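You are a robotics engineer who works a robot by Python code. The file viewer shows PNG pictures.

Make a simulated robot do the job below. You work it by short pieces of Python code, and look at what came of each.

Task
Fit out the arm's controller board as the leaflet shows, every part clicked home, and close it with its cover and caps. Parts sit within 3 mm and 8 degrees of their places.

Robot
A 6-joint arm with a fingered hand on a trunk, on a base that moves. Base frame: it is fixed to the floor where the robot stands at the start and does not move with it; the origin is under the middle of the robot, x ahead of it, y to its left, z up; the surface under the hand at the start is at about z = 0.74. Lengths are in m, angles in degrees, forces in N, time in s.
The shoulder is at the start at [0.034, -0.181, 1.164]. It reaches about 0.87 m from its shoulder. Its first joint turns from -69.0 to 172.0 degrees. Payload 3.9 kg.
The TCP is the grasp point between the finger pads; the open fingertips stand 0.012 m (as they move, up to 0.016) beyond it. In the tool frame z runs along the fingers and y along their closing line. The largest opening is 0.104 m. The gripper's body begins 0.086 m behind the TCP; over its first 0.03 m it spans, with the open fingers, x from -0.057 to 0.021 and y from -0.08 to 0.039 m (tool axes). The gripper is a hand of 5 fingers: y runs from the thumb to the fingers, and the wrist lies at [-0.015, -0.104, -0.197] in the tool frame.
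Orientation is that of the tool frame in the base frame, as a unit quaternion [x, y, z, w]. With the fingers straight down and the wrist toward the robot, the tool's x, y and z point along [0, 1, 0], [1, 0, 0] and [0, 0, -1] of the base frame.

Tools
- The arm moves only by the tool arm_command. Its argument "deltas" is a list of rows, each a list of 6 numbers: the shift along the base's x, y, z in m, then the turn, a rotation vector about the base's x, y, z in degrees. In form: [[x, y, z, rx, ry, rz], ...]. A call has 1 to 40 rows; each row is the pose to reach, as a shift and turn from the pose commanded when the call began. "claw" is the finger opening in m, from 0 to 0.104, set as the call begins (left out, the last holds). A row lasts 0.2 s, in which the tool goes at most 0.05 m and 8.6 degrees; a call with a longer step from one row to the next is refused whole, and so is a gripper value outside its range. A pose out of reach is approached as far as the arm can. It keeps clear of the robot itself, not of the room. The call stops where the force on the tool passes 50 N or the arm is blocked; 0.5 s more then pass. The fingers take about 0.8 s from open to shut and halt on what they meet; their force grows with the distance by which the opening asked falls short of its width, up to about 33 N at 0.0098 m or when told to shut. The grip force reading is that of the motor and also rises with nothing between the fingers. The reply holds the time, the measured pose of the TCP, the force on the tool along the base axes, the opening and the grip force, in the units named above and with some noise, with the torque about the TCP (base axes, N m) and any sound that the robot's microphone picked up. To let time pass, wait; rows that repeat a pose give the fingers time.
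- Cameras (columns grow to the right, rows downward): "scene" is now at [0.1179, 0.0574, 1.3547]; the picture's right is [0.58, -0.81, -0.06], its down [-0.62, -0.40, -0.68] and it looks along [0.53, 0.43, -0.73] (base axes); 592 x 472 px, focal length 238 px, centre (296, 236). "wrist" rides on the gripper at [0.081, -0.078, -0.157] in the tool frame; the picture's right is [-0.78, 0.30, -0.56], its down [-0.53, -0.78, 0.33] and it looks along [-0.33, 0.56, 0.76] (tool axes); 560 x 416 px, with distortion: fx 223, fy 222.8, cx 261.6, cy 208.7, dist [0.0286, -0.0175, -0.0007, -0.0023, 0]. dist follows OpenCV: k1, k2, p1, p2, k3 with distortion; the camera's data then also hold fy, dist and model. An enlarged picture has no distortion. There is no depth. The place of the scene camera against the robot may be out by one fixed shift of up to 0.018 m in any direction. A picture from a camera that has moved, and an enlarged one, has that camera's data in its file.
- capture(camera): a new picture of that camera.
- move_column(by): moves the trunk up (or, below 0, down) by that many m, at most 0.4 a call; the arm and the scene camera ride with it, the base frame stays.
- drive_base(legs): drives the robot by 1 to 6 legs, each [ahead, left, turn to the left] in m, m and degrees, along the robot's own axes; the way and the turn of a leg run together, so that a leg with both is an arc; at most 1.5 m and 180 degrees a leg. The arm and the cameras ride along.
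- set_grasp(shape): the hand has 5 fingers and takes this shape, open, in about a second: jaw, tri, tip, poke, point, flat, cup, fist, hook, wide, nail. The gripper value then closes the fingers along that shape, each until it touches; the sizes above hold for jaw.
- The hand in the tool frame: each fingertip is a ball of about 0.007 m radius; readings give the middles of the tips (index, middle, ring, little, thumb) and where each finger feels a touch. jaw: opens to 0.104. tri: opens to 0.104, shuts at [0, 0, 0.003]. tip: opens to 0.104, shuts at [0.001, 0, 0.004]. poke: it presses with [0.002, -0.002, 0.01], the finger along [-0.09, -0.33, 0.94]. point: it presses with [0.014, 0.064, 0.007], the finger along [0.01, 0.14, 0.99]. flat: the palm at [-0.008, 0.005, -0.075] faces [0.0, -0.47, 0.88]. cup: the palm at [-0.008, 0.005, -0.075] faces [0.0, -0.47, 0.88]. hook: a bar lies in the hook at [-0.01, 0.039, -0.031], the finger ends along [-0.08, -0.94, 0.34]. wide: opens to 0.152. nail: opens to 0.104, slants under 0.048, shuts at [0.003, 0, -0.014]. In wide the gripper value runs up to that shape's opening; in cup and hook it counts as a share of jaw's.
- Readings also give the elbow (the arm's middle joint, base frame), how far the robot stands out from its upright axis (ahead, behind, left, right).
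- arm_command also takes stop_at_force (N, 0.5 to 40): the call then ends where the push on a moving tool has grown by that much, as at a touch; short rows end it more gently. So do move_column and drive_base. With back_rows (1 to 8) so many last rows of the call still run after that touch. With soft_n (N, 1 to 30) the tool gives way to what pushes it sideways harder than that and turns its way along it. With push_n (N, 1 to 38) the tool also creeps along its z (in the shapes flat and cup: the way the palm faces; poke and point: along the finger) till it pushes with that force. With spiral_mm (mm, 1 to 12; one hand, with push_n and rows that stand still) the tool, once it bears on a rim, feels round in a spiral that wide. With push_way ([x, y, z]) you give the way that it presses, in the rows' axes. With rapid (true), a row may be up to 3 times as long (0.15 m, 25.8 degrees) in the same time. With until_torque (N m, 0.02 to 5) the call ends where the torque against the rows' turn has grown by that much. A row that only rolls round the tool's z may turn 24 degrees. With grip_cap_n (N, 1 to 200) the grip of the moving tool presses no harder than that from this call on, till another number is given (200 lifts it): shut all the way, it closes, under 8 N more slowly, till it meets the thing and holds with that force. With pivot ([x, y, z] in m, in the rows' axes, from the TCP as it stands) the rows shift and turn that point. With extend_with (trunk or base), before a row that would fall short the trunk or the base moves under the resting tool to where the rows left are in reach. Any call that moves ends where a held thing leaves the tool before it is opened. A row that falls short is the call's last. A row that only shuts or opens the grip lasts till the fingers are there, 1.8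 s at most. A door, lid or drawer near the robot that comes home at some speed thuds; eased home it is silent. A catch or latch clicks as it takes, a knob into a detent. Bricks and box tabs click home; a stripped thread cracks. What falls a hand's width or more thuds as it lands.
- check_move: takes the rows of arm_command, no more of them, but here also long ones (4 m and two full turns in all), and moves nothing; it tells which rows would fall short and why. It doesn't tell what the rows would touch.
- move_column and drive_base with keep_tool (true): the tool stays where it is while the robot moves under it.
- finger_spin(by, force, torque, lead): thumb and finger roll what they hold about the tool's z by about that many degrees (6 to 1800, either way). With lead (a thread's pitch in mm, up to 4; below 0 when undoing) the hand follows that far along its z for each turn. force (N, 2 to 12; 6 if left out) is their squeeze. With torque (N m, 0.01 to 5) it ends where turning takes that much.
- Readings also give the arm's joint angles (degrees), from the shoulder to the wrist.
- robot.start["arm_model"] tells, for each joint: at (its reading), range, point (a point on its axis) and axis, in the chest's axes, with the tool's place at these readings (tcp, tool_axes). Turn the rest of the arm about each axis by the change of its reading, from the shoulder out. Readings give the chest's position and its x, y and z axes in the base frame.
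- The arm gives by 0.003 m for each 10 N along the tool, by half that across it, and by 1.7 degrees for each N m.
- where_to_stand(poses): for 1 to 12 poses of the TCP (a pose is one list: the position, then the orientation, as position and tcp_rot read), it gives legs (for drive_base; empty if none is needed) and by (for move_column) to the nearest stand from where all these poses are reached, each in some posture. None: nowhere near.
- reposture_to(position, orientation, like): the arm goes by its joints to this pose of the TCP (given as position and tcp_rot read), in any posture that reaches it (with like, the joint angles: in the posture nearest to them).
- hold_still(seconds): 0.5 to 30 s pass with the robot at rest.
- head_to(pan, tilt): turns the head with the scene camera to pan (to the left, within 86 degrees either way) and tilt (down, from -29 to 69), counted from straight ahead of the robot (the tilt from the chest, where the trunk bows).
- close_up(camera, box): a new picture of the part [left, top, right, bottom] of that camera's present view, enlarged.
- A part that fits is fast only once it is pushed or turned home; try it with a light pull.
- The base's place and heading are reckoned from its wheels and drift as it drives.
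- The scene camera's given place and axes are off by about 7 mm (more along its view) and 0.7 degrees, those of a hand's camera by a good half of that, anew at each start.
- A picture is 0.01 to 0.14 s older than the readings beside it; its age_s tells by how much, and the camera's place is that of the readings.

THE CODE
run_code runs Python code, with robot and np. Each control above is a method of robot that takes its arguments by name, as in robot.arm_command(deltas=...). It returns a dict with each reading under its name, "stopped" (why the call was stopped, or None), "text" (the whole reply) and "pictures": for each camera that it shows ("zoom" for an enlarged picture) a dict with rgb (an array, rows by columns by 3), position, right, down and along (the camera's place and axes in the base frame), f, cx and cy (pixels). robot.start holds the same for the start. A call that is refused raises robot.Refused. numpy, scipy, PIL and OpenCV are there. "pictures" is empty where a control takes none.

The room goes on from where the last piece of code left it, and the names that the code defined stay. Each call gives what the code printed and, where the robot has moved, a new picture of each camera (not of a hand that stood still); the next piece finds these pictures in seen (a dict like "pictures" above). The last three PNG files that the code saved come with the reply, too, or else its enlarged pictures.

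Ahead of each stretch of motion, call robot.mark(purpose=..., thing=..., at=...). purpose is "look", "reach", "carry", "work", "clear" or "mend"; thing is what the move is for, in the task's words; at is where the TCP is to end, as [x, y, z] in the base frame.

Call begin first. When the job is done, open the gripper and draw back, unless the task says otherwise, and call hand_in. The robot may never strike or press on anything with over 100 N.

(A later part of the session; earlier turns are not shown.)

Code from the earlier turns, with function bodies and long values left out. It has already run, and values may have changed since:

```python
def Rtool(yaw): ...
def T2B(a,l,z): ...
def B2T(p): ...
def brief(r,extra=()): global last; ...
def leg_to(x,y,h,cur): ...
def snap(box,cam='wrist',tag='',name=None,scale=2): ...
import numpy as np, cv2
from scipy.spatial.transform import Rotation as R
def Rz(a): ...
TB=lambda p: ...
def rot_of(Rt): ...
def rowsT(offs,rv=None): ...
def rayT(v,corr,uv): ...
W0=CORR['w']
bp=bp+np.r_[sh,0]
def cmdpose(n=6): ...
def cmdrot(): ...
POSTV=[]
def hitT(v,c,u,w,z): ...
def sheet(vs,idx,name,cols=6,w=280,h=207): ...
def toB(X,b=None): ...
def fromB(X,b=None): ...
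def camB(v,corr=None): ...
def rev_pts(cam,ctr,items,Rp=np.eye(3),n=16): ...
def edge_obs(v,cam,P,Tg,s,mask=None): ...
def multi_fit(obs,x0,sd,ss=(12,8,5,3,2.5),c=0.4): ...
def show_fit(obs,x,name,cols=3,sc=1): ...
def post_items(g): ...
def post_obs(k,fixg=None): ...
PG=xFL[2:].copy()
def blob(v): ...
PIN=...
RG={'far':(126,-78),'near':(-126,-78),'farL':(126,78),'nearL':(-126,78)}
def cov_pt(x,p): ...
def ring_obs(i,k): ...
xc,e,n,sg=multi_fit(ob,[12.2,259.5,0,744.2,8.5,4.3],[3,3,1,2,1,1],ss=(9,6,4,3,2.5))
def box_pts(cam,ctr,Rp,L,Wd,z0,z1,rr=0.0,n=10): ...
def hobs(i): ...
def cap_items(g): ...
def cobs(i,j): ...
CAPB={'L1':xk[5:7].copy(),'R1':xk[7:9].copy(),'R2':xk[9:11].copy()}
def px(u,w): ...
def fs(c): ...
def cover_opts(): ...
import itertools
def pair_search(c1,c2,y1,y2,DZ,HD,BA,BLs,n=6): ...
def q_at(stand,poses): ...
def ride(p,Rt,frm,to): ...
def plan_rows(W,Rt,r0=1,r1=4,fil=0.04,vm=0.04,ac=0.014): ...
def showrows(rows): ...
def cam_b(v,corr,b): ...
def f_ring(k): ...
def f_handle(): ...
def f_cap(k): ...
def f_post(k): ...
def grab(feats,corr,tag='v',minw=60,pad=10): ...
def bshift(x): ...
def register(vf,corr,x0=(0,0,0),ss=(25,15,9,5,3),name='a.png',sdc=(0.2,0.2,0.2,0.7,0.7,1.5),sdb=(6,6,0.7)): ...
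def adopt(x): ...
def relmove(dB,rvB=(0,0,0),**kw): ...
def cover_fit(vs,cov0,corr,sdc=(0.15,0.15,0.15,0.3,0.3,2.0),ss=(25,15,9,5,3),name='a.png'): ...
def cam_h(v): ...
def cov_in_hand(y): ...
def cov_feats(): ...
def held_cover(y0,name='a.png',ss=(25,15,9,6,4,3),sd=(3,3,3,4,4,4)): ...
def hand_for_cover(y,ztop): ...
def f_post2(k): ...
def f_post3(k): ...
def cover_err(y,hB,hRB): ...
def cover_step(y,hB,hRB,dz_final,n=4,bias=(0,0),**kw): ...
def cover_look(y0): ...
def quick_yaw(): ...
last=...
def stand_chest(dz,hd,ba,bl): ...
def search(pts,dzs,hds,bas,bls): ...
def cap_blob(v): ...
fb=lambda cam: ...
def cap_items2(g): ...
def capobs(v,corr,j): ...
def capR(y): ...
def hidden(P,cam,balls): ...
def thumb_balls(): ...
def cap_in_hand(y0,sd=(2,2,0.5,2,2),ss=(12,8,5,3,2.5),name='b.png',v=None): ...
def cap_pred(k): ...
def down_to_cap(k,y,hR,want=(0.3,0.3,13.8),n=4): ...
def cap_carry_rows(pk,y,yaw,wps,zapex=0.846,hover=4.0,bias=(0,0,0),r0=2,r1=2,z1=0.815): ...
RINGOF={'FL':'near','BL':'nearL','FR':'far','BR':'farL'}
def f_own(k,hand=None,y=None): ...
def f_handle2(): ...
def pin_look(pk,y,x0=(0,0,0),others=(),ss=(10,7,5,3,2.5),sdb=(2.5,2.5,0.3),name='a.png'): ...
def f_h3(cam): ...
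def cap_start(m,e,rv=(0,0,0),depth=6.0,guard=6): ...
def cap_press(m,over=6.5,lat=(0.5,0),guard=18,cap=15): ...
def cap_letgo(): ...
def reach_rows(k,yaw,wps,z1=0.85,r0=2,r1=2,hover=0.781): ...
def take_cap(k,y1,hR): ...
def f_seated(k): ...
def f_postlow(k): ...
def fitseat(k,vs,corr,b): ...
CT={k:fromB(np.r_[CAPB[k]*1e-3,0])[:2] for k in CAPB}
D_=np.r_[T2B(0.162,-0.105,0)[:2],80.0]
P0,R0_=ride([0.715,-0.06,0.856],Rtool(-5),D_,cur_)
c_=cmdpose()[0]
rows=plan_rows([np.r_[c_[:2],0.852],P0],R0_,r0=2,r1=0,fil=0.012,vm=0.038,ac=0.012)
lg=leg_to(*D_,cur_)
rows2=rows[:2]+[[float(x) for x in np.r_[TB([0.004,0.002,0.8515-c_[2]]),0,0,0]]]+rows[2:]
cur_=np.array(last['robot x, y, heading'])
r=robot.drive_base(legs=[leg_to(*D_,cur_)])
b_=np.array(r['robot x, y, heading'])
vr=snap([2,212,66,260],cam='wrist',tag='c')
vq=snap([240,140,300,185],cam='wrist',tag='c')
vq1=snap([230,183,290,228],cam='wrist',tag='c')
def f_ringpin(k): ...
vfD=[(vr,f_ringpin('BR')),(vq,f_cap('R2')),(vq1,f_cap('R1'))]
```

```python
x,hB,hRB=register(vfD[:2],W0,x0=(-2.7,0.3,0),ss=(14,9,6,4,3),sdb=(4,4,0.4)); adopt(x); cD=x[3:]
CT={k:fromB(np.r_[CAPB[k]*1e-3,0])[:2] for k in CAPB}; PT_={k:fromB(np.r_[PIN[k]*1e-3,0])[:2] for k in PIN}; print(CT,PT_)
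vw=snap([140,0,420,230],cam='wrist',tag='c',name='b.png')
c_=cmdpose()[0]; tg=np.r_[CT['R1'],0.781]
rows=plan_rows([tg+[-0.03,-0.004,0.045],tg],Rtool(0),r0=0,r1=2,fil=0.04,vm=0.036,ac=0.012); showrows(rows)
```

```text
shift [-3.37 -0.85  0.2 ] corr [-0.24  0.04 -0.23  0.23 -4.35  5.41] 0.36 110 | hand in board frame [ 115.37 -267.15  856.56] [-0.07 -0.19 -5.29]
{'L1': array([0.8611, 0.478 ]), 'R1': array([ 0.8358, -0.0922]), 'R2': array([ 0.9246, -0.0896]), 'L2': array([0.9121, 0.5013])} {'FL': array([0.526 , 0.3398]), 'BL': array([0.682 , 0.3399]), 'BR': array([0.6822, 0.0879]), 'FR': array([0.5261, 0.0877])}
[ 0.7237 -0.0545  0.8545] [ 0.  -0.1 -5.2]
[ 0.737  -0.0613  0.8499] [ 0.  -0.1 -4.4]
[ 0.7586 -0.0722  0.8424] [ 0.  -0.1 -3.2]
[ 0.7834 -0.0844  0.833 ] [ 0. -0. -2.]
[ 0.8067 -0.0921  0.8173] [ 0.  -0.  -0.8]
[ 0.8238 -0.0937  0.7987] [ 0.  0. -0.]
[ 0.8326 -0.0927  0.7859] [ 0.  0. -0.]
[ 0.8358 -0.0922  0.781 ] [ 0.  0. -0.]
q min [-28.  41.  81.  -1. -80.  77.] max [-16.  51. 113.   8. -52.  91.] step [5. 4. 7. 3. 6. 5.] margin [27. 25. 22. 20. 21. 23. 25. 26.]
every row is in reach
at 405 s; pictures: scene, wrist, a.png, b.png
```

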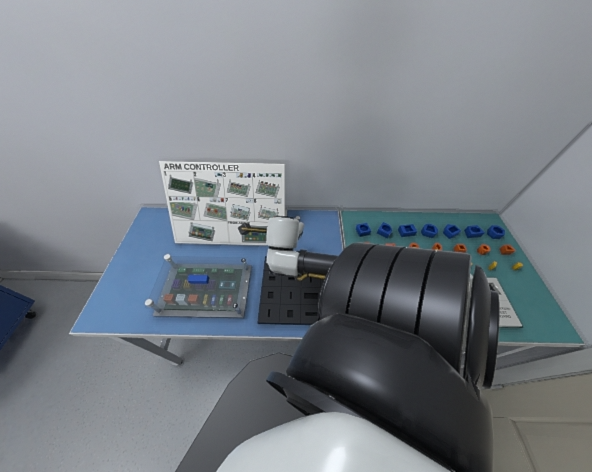

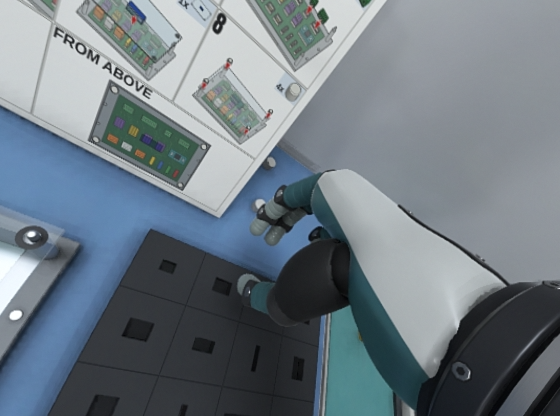

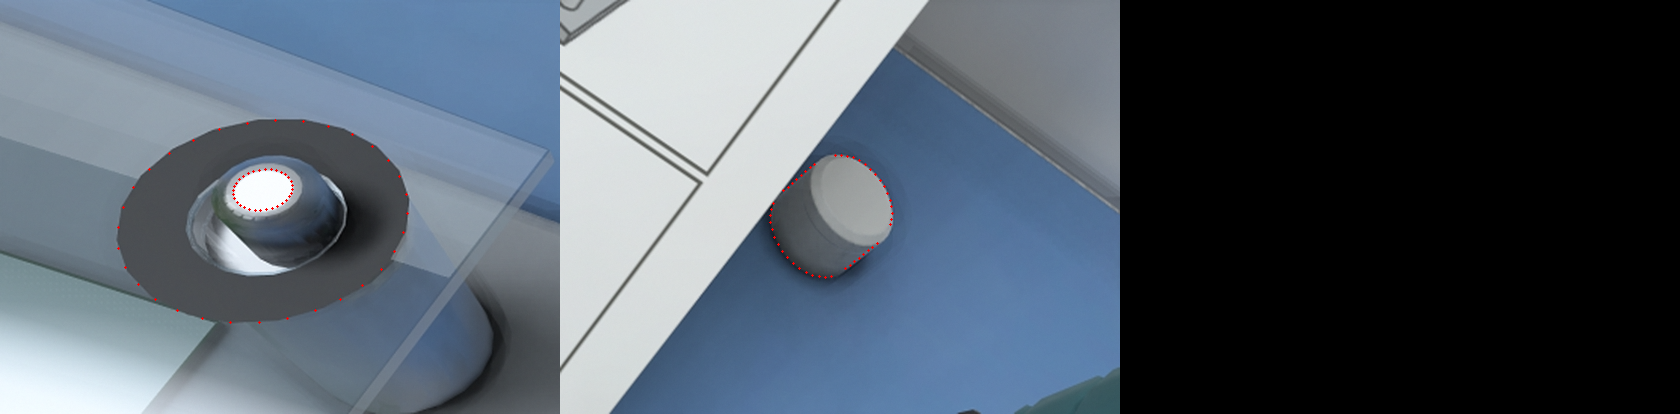

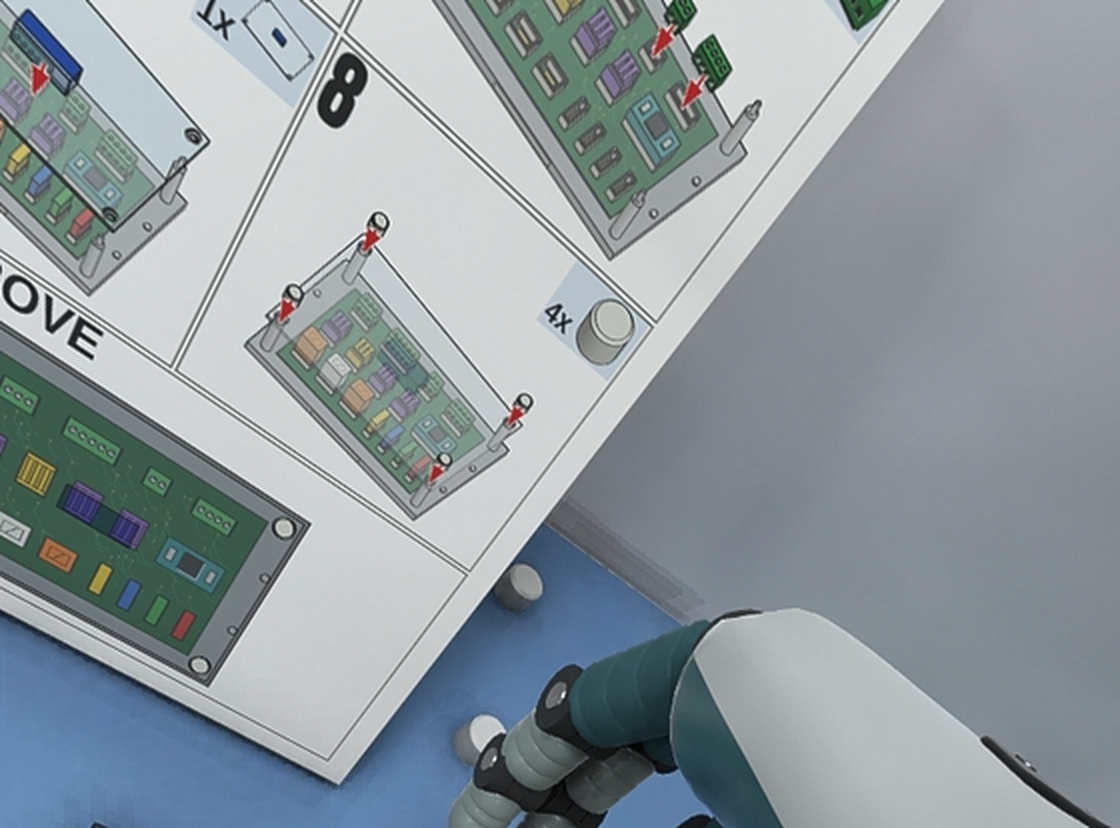

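```python
def plane(v,corr,b,p1,p2):
    o,d1=rayT(v,corr,p1); _,d2=rayT(v,corr,p2); n=np.cross(d1,d2); return toB(o,b),Rz(-b[3])@n/np.linalg.norm(n)
o1,n1=plane(vw,cD,bp,px(342,782),px(943,0)); v29=POSTV[29]; o2,n2=plane(v29,v29['corr'],v29['bp'],(80+(193+.5)/4-.5,(470+.5)/4-.5),(80+(412+.5)/4-.5,0))
EL=[]
for z in (0.743,0.85,0.95,1.0):
    xy=np.linalg.solve(np.array([n1[:2],n2[:2]]),[n1@o1-n1[2]*z,n2@o2-n2[2]*z]); EL.append(fromB(np.r_[xy,z])); print(EL[-1].round(4))
print('foot',hitT(vw,cD,342,782,0.743))
EL=np.array(EL)
HP=np.array([[x_,y_,z_] for x_ in (-0.058,-0.017,0.024) for (y_,z_) in ((0.042,-0.05),(0.041,-0.086),(0.03,-0.10),(-0.052,-0.05),(-0.06,-0.086),(-0.08,-0.116),(-0.02,-0.129),(-0.02,-0.08))]+[[x_,y_,z_] for x_ in(-0.017,0.018) for (y_,z_) in((0.031,0.008),(0.042,-0.012),(0.05,-0.03),(-0.033,0.008))]
   +[np.array([0.081,-0.078,-0.157])+0.021*np.array(u)/np.linalg.norm(u) for u in itertools.product((-1,0,1),repeat=3) if any(u)]+[np.array([-0.015,-0.104,-0.197])+0.06*np.array(u)/np.linalg.norm(u) for u in itertools.product((-1,0,1),repeat=3) if any(u)])
def clear_leaf(p,Rt):
    X=p+HP@Rt.T; t=EL[2]-EL[0]; t/=np.linalg.norm(t); w=np.array([0,1,0.]); w=w-t*(w@t); w/=np.linalg.norm(w); n=np.cross(t,w); Y=X-EL[0]
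    u=Y@t; d=np.sqrt((Y@n)**2+np.minimum(Y@w,0)**2+(np.clip(u,0,0.31)-u)**2); i=d.argmin(); return round(d[i]*1e3),HP[i].round(3),round((1.0-X[:,0].max())*1e3)
def clear_rows(rows):
    c0_,R0=cmdpose()[0],cmdrot()
    print([clear_leaf(c0_+B2T(np.array(r_[:3])),R.from_rotvec(np.radians(B2T(np.array(r_[3:])))).as_matrix()@R0)[0] for r_ in rows])
clear_rows(rows)
for k,ys in (('R1',(-10,0,10,20)),('R2',(10,20,25,30))):
    for y_ in ys: print(k,y_,clear_leaf(np.r_[CT[k],0.753],Rtool(y_)),clear_leaf(np.r_[CT[k],0.80],Rtool(y_)))
```

```text
[ 0.7851 -0.0418  0.743 ]
[ 0.847  -0.0419  0.85  ]
[ 0.9048 -0.0419  0.95  ]
[ 0.9337 -0.0419  1.    ]
foot [ 0.7897 -0.0431  0.743 ]
[77, 63, 43, 30, 28, 28, 27, 26]
R1 -10 (27, array([ 0.024, -0.02 , -0.08 ]), 112) (28, array([ 0.018, -0.033,  0.008]), 112)
R1 0 (30, array([ 0.024,  0.03 , -0.1  ]), 114) (27, array([ 0.024,  0.041, -0.086]), 114)
R1 10 (24, array([ 0.024,  0.03 , -0.1  ]), 112) (20, array([ 0.024,  0.041, -0.086]), 112)
R1 20 (19, array([ 0.024,  0.03 , -0.1  ]), 105) (14, array([ 0.024,  0.041, -0.086]), 105)
R2 10 (21, array([ 0.081, -0.063, -0.142]), 23) (28, array([ 0.024, -0.02 , -0.129]), 23)
R2 20 (31, array([ 0.081, -0.063, -0.142]), 16) (32, array([ 0.024, -0.02 , -0.129]), 16)
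R2 25 (35, array([ 0.081, -0.063, -0.142]), 13) (35, array([ 0.024, -0.02 , -0.129]), 13)
R2 30 (39, array([ 0.081, -0.063, -0.142]), 10) (37, array([ 0.024, -0.02 , -0.129]), 10)
at 405 s; pictures: scene, wrist
```

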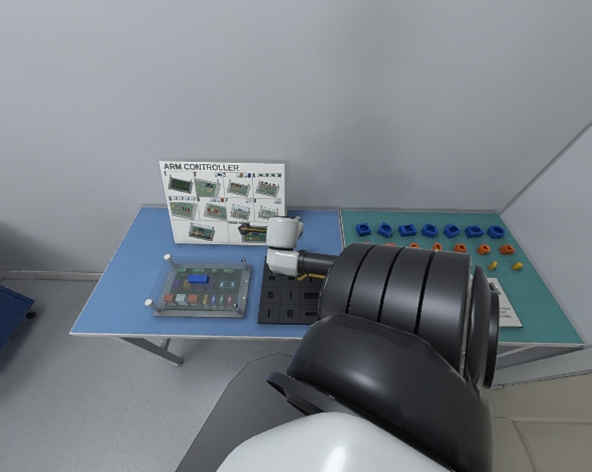

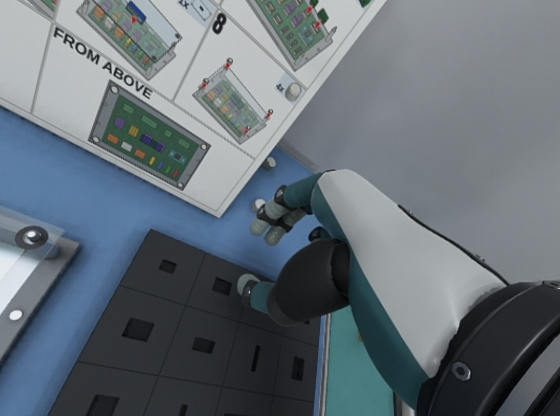

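```python
r=robot.arm_command(deltas=rows); brief(r)
y0,hp,hR=cap_pred('R1'); print(y0.round(2)); y1,_=cap_in_hand(y0,sd=(2,2,0.5,0.2,0.2),ss=(22,14,8,5,3,2.5),name='a.png')
vR2=snap([235,165,300,215],cam='wrist',tag='c')
if np.abs(y1[:2]-y0[:2]).max()<3:
    y3,ok=take_cap('R1',y1,hR); print(ok)
    if ok:
        rows,tg=cap_carry_rows('BR',y3,55,[(0.76,-0.09,0.825),(0.705,0.0,0.846)],zapex=0.845,hover=4.0,z1=0.80,r0=4); showrows(rows); clear_rows(rows)
```

```text
t 407.9 T [ 0.8339 -0.0915  0.7799] rot [ 0.   0.  -0.2] F [0.2, -0.3, 0.7] gap 0.0325 gf 0.0 q [-17.3, 44.0, 0.0, 82.4, 5.9, -52.5, 78.4] stop None
    joints allow a turn about the tool's z of : [100.0, -40.0]
[-0.97  1.55 38.96  0.01 -0.11]
cap foot in tool [ 0.89  1.04 39.15  0.02 -0.1 ] 0.2 80 [0.19 0.17 0.42 0.19 0.19]
down [  0.8   0.6 -25.9]
t 409.0 T [ 0.8348 -0.0903  0.7553] rot [-0.1  0.1 -0.2] F [-0.3, -0.4, -0.3] gap 0.0325 gf 0.0 q [-13.9, 40.2, 0.0, 76.5, 3.3, -49.3, 76.0] stop None
    joints allow a turn about the tool's z of : [90.0, -40.0]
cap foot in tool [-0.07  0.5  15.54  0.04 -0.06] 0.21 79 [0.24 0.21 0.47 0.19 0.19]
CHECK
False
at 409 s; pictures: scene, wrist, a.png, c.png
```

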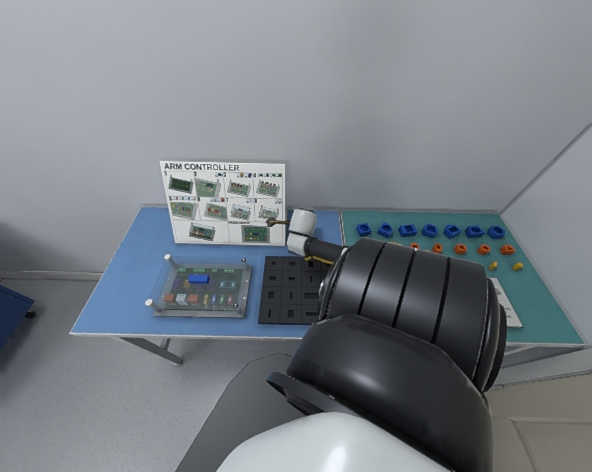

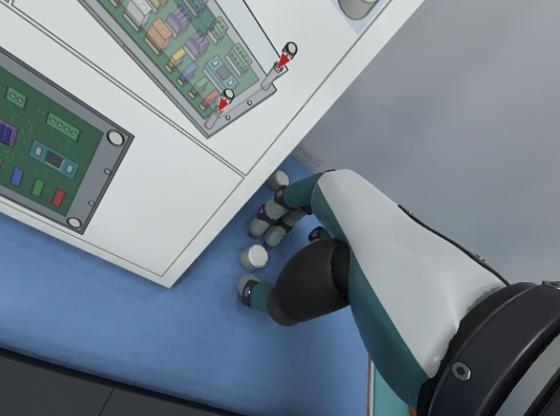

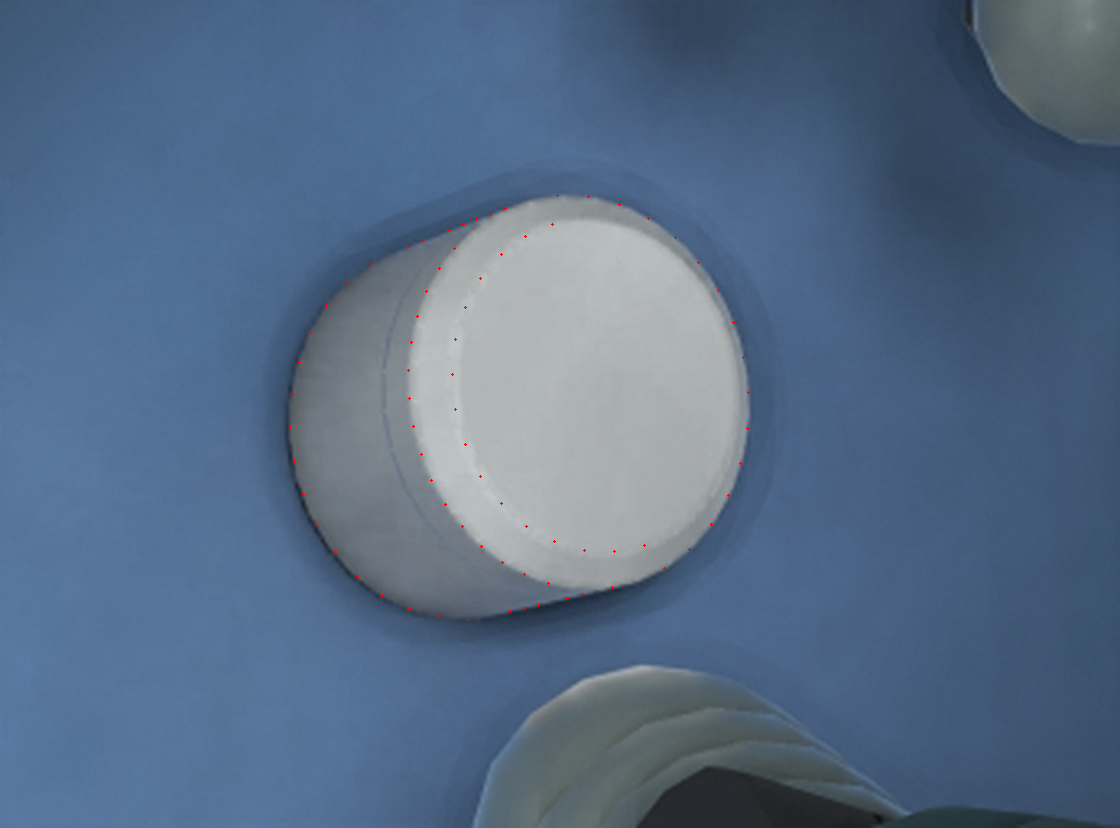

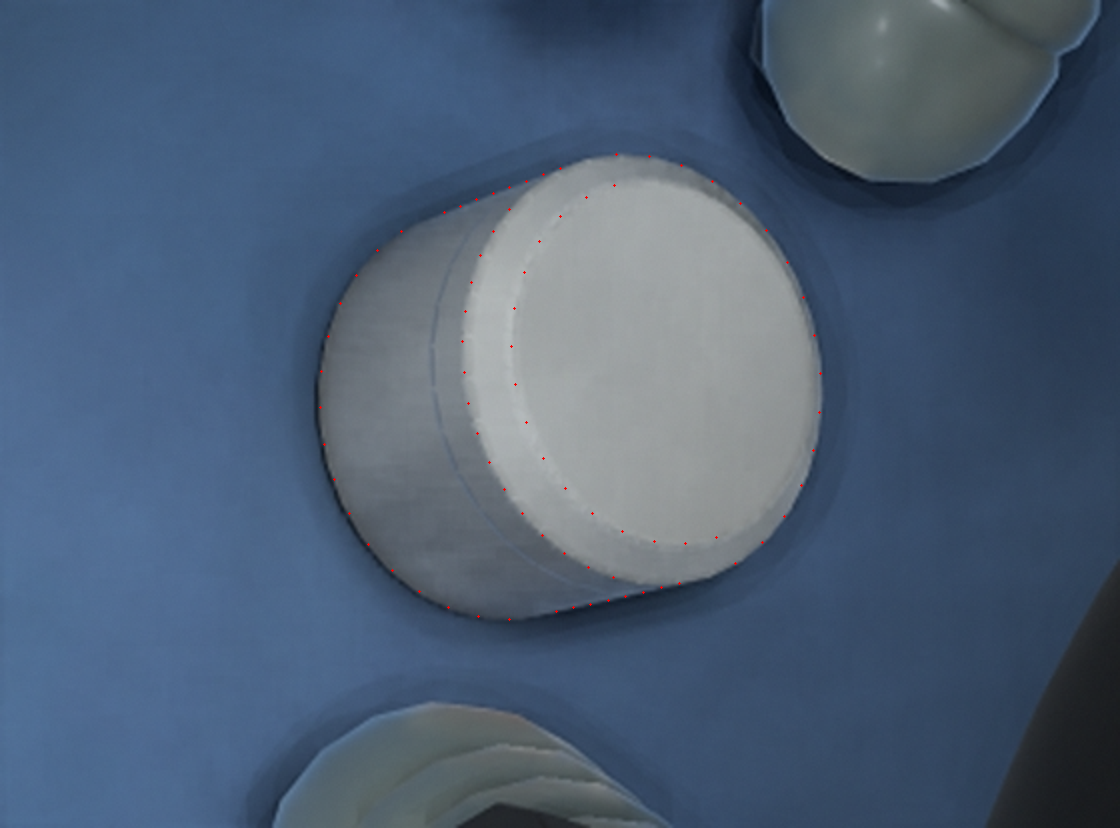

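```python
r=robot.arm_command(deltas=rowsT([[0.0004,0.0,-0.0017]]*7),claw=0.0,grip_cap_n=12); brief(r); print(r['fingertips'])
y0,hp,hR=cap_pred('R1'); print(y0.round(2))
y3,_=cap_in_hand(np.r_[0.2,-0.3,0.5*(y0[2]+13.9),y0[3:]],sd=(2,2,0.5,1.5,1.5)); t=last.get('touch'); ok=bool(t and t[0] and t[1] and t[4]); print(ok)
rows,tg=cap_carry_rows('BR',y3,55,[(0.76,-0.09,0.825),(0.705,0.0,0.846)],zapex=0.845,hover=4.0,z1=0.80,r0=4); showrows(rows); clear_rows(rows)
```

```text
t 410.9 T [ 0.8365 -0.0923  0.7536] rot [ 0.   0.  -0.2] F [0.7, 0.2, 0.3] gap 0.0117 gf 11.9 q [-13.5, 39.9, 0.0, 75.8, 3.1, -48.8, 75.8] stop None
    mean force : [0.05, -0.05, 0.13]
    touch : [[0.0067, 0.0086, 0.0044], [-0.006, 0.0085, 0.0037], None, None, [-0.0001, -0.0093, 0.0026]]
    joints allow a turn about the tool's z of : [90.0, -40.0]
[[0.0084, 0.012, 0.0038], [-0.0092, 0.0116, 0.0038], [-0.0242, -0.0064, -0.0622], [-0.0362, -0.0068, -0.0681], [-0.0002, -0.0141, 0.0034]]
[ 1.84 -1.01 12.69  0.08 -0.09]
cap foot in tool [ 0.44  0.43 13.25  1.6  -0.48] 0.48 53 [0.24 0.27 0.45 0.77 0.56]
True
[ 0.8368 -0.0913  0.7584] [ 0.1 -0.1 -0.2]
[ 0.836  -0.0912  0.771 ] [ 0.1 -0.1 -0.2]
[ 0.8292 -0.0911  0.7903] [ 0.1 -0.1 -0.2]
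[ 0.8122 -0.0909  0.8065] [ 0.1 -0.1 -0.2]
[ 0.7901 -0.0901  0.8152] [ 0.1 -0.1 -0.2]
[ 0.7685 -0.0839  0.8225] [ 0.1 -0.1  3.8]
[ 0.7502 -0.0704  0.8289] [ 0.1 -0.1  9.4]
[ 0.7366 -0.0517  0.8339] [ 0.1 -0.1 16.2]
[ 0.7245 -0.0318  0.8386] [ 0.1 -0.  23.6]
[ 0.7133 -0.0112  0.8424] [ 0.  -0.  31.2]
[0.7039 0.0105 0.8447] [ 0.  -0.  38.7]
[0.6965 0.033  0.8456] [ 0.  -0.  45.4]
[0.6904 0.056  0.8452] [ 0. -0. 51.]
[0.6853 0.0757 0.8428] [-0. -0. 55.]
[0.6826 0.0863 0.8369] [-0. -0. 55.]
[0.6823 0.0873 0.8324] [-0. -0. 55.]
q min [-33.  30.  76.   3. -60.  19.] max [-11.  50. 112.  19. -49.  89.] step [ 5.  3.  7.  4.  3. 11.] margin [28. 27. 25. 23. 22. 21. 21. 22. 23. 24. 26. 28. 30. 31. 27. 27.]
every row is in reach
[29, 26, 26, 25, 30, 33, 46, 56, 66, 77, 86, 92, 96, 99, 99, 97]
at 411 s; pictures: scene, wrist, b.png
```

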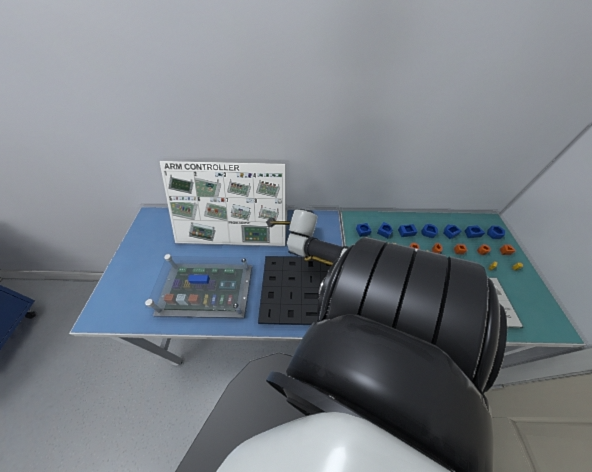

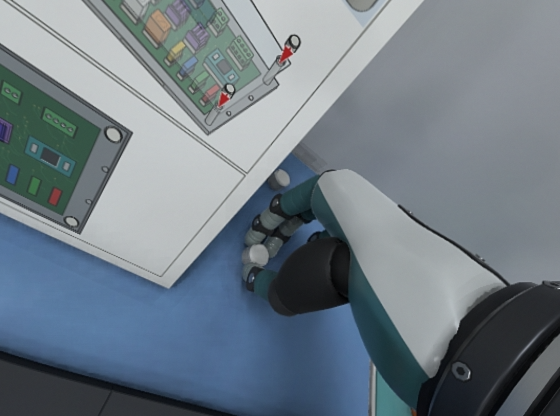

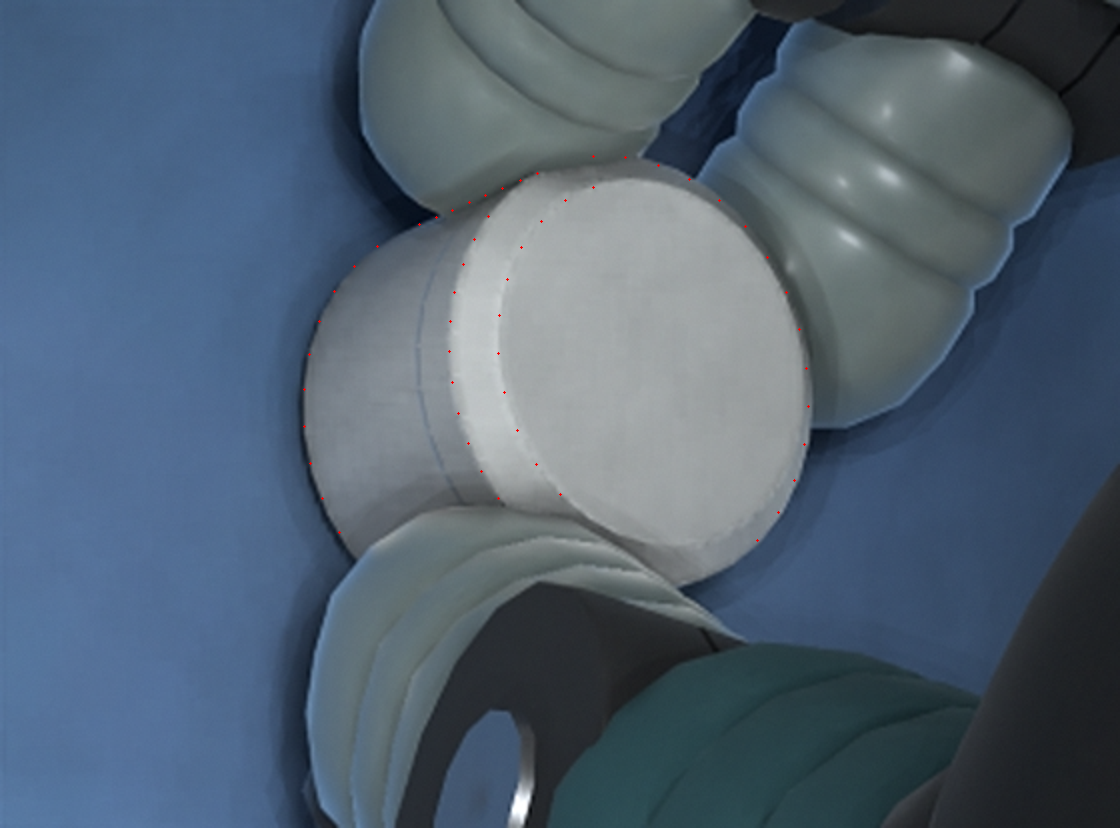

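```python
robot.mark(purpose='carry',thing='the third cap onto the back right pin',at=[float(x) for x in TB(tg-[0,0,0.013])])
r=robot.arm_command(deltas=rows); brief(r); print(r['fingertips'])
y4,_=cap_in_hand(y3,sd=(2,2,0.4,2,2))
vo=snap([195,225,285,300],cam='wrist',tag='c')
show_fit([(vo,lambda x:cam_b(vo,W0,bp),lambda x,cam:f_own('BR')(cam))],None,'c.png',cols=1,sc=2)
m=pin_look('BR',y4,others={'handle':f_handle2(),'FR':f_ringpin('FR'),'BLpost':f_postlow('BL'),'FLpost':f_postlow('FL')},ss=(16,10,7,5,3,2.5))
```

```text
t 414.6 T [0.6826 0.086  0.8322] rot [ 0.   0.  55.2] F [-0.3, -0.5, -1.3] gap 0.0116 gf 11.8 q [-12.0, 30.5, 0.0, 107.3, 17.8, -57.7, 19.8] stop None
    touch : [[0.0065, 0.0078, 0.0044], [-0.0057, 0.008, 0.0043], None, None, [0.0002, -0.0091, 0.0029]]
    joints allow a turn about the tool's z of : [120.0, -120.0]
[[0.0084, 0.012, 0.0038], [-0.0092, 0.0116, 0.0038], [-0.0251, -0.0048, -0.0651], [-0.0375, -0.0051, -0.0698], [-0.0002, -0.0141, 0.0034]]
cap foot in tool [ 0.37  0.35 13.18  2.04 -0.96] 0.54 58 [0.21 0.25 0.37 0.76 0.56]
shift [ 0.44 -0.2   0.16] corr [-0.31  0.07 -0.28 -0.02 -4.19  6.87] 0.26 182 | hand in board frame [  79.79 -127.03  831.89] [-0.15 -0.05 54.82]
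foot - pin tip [-0.59 -0.56  3.56] tilt [-2.3  0.3] hand-cmd [-0.4 -0.2 -0.4]
at 415 s; pictures: scene, wrist, b.png, c.png, a.png
```

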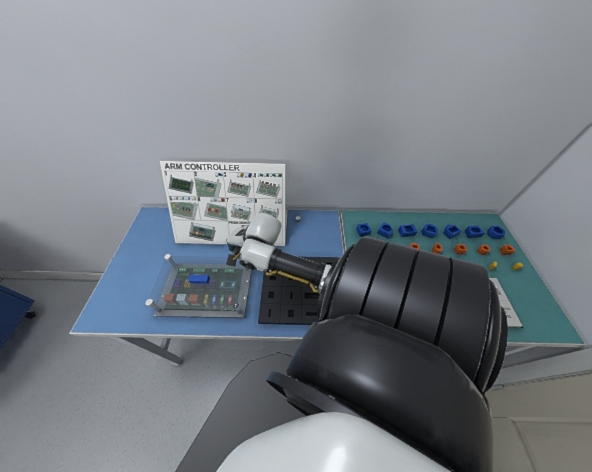

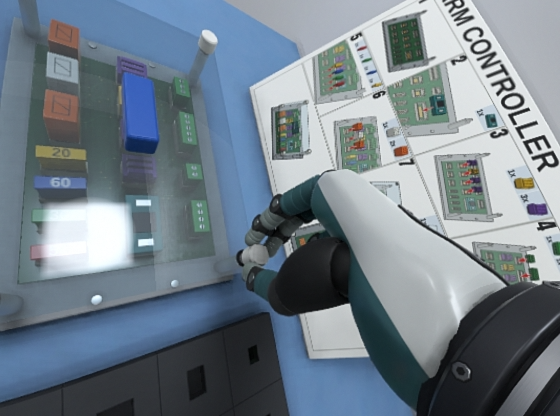

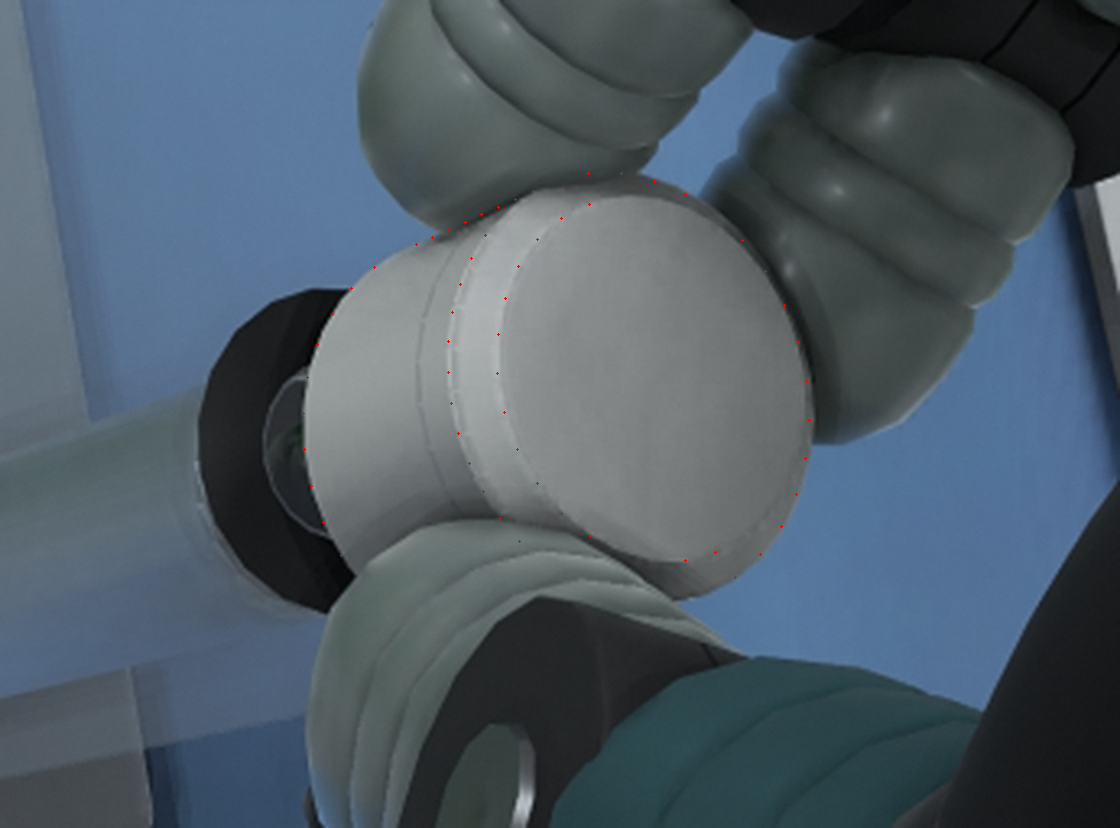

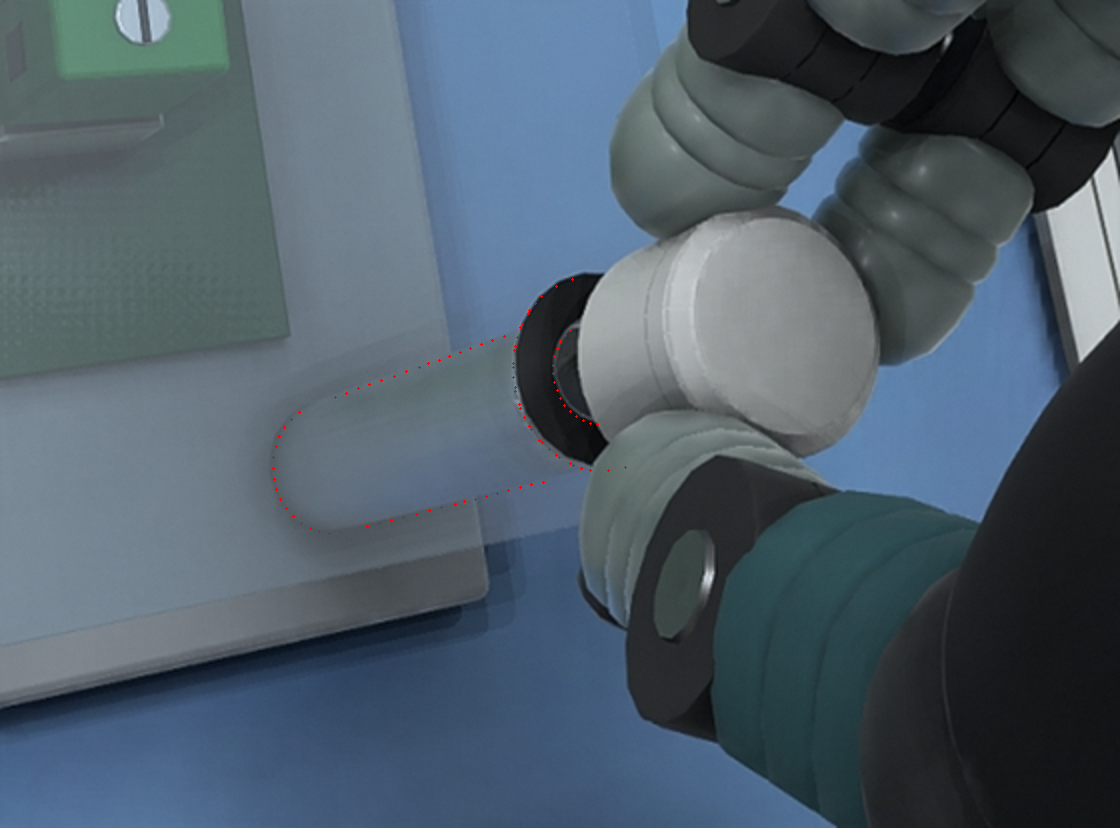

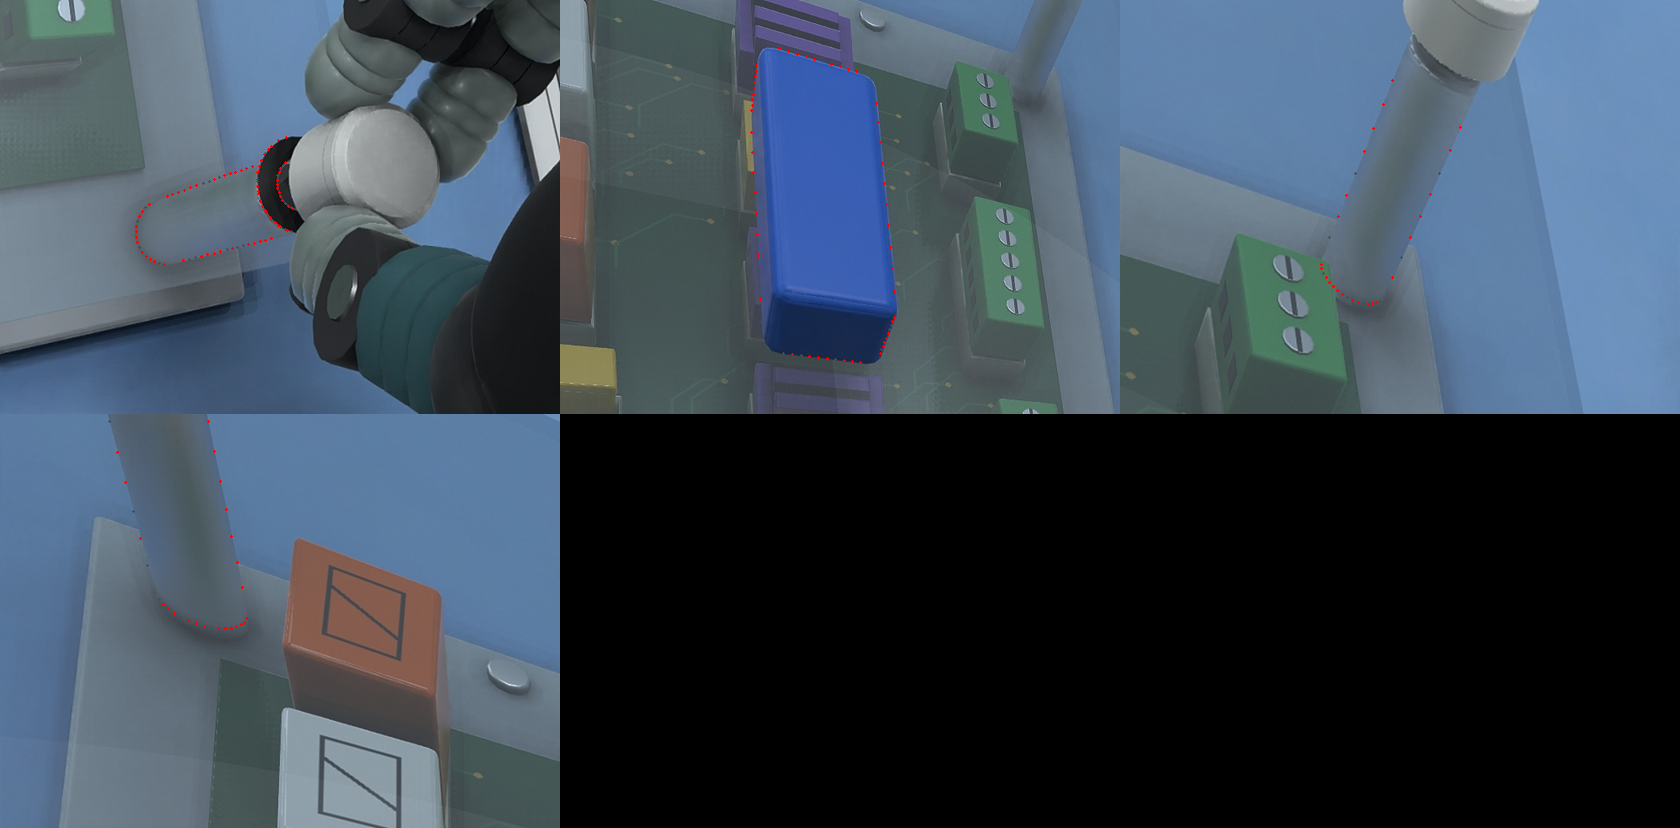

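```python
cap_start(m,[-0.7,-0.55,3.5],rv=(1.5,-0.2,0),depth=5.5)
y5,_=cap_in_hand(y4,sd=(2,2,0.4,2,2))
m2=pin_look('BR',y5,x0=(0.4,-0.2,0.15),others={'handle':f_handle2(),'BLpost':f_postlow('BL')})
```

```text
t 416.0 T [0.6824 0.0868 0.8237] rot [ 1.1 -0.8 55.1] F [0.7, 0.0, -0.5] gap 0.0107 gf 12.3 q [-12.5, 29.9, 0.0, 105.5, 17.7, -54.1, 19.4] stop None
    touch : [[0.0057, 0.0079, 0.0047], [-0.006, 0.0085, 0.0036], None, None, [0.0003, -0.0094, 0.0022]]
    joints allow a turn about the tool's z of : [130.0, -120.0]
F table [ 0.7 -0.2 -0.5] [[0.0092, 0.0113, 0.0045], [-0.0092, 0.0116, 0.0038], [-0.0244, -0.0043, -0.0646], [-0.0375, -0.0051, -0.0698], [-0.0002, -0.0141, 0.0034]]
cap foot in tool [-0.1   0.   13.14  2.21 -2.3 ] 0.54 58 [0.21 0.24 0.37 0.75 0.56]
shift [-0.17 -0.57  0.29] corr [-0.32 -0.1  -0.21 -0.08 -4.12  7.89] 0.24 129 | hand in board frame [  80.89 -126.16  821.75] [ 1.1  -0.72 54.79]
foot - pin tip [ 0.71  0.07 -6.54] tilt [-1.9 -0.7] hand-cmd [-0.1  0.7 -1.8]
at 416 s; pictures: scene, wrist, b.png, a.png
```

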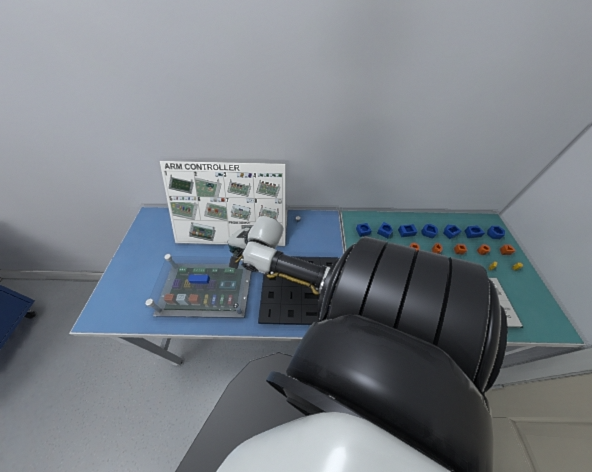

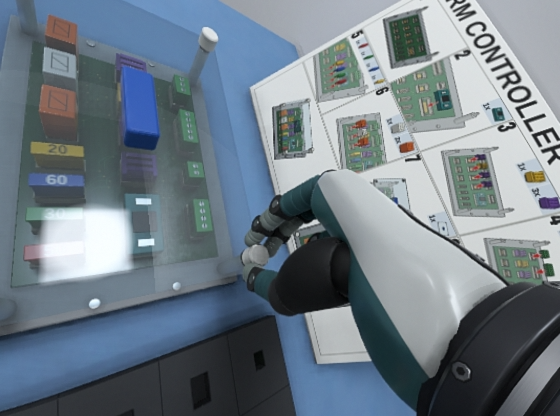

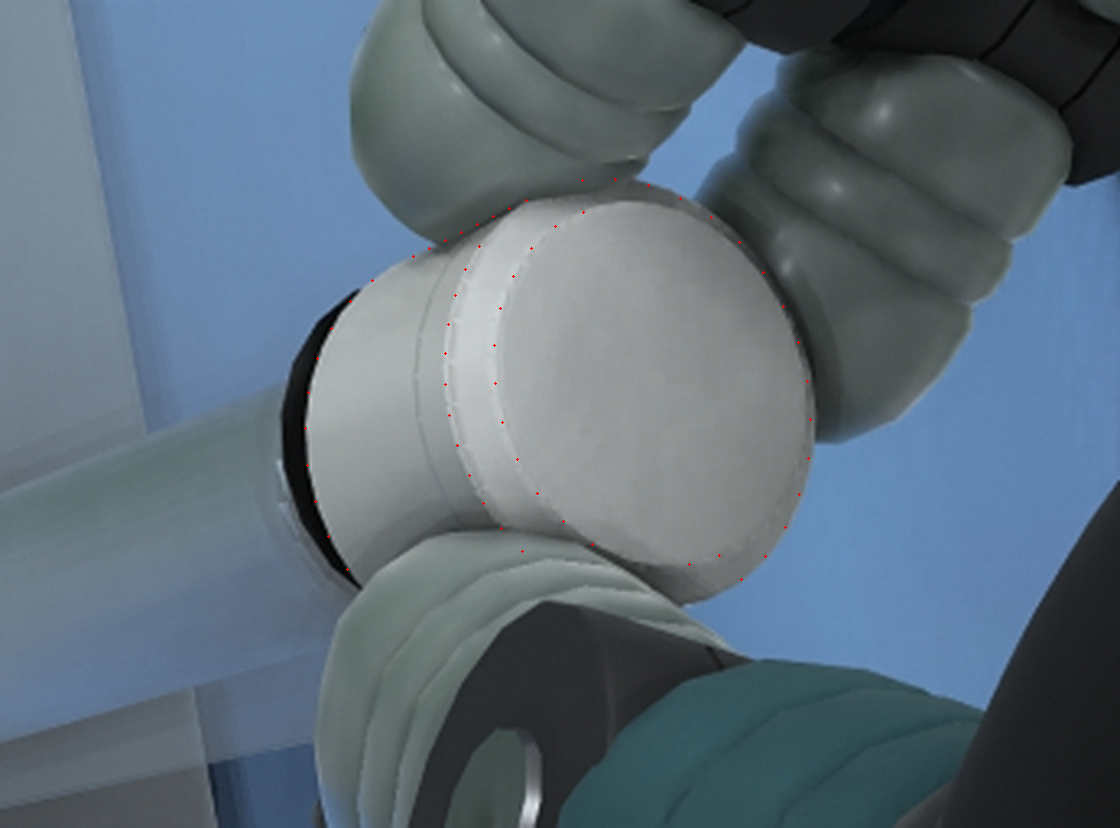

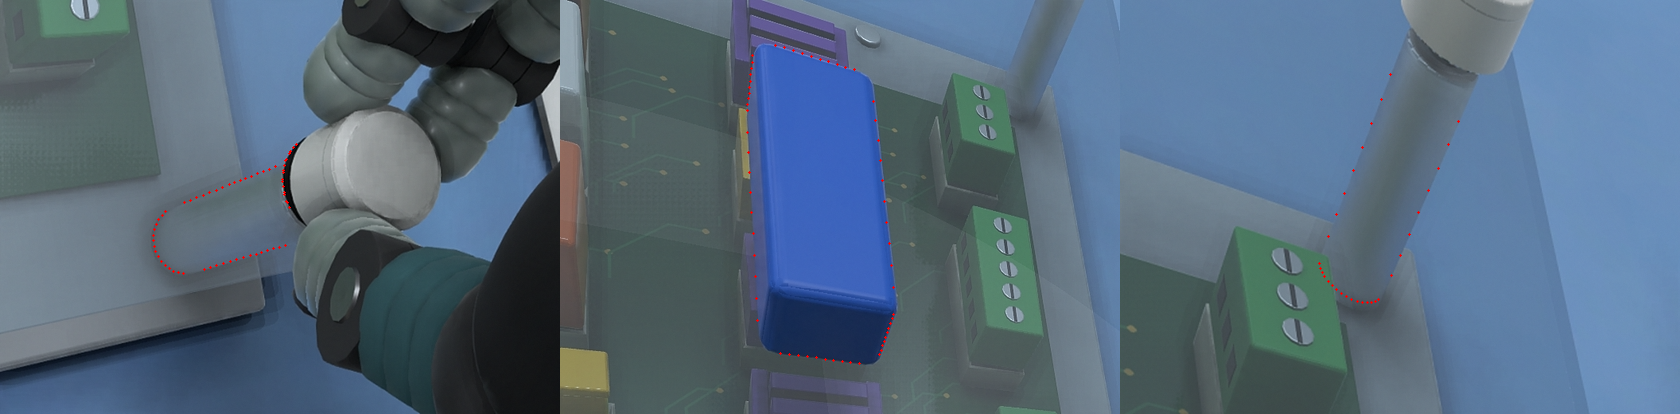

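```python
m2['e'][2]=-5.6
r=cap_press(m2,lat=(0.0,0.0))
y6,_=cap_in_hand(y5-[0,0,0.5,0,0],sd=(2,2,1.0,2,2))
m3=pin_look('BR',y6,x0=(0.2,-0.3,0.15),others={'handle':f_handle2(),'BLpost':f_postlow('BL')})
```

```text
t 417.9 T [0.6821 0.0879 0.8197] rot [ 1.1 -0.9 55.2] F [0.3, 0.0, 1.7] gap 0.0118 gf 14.8 q [-12.4, 29.5, 0.0, 104.8, 17.6, -53.5, 19.0] stop None
    touch : [[0.0049, 0.008, 0.0028], [-0.0063, 0.0082, 0.0037], None, None, [-0.0002, -0.0089, 0.0027]]
    joints allow a turn about the tool's z of : [130.0, -130.0]
F table [ 0.3 -0.1  1.7] [[0.0079, 0.0116, 0.0041], [-0.0092, 0.0116, 0.0038], [-0.0244, -0.0043, -0.0646], [-0.0375, -0.0051, -0.0698], [-0.0002, -0.0141, 0.0034]]
cap foot in tool [-0.35 -0.26 12.76  2.4  -1.59] 0.49 57 [0.36 0.38 0.67 0.79 0.65]
shift [ 0.19 -1.07  0.27] corr [-0.28 -0.1  -0.21 -0.09 -4.17  7.58] 0.19 127 | hand in board frame [  81.31 -126.    818.16] [ 1.2  -0.9  54.78]
foot - pin tip [ 1.19 -0.09 -9.75] tilt [-1.5 -0.1] hand-cmd [ 0.4  0.9 -0.3]
at 418 s; pictures: scene, wrist, b.png, a.png
```

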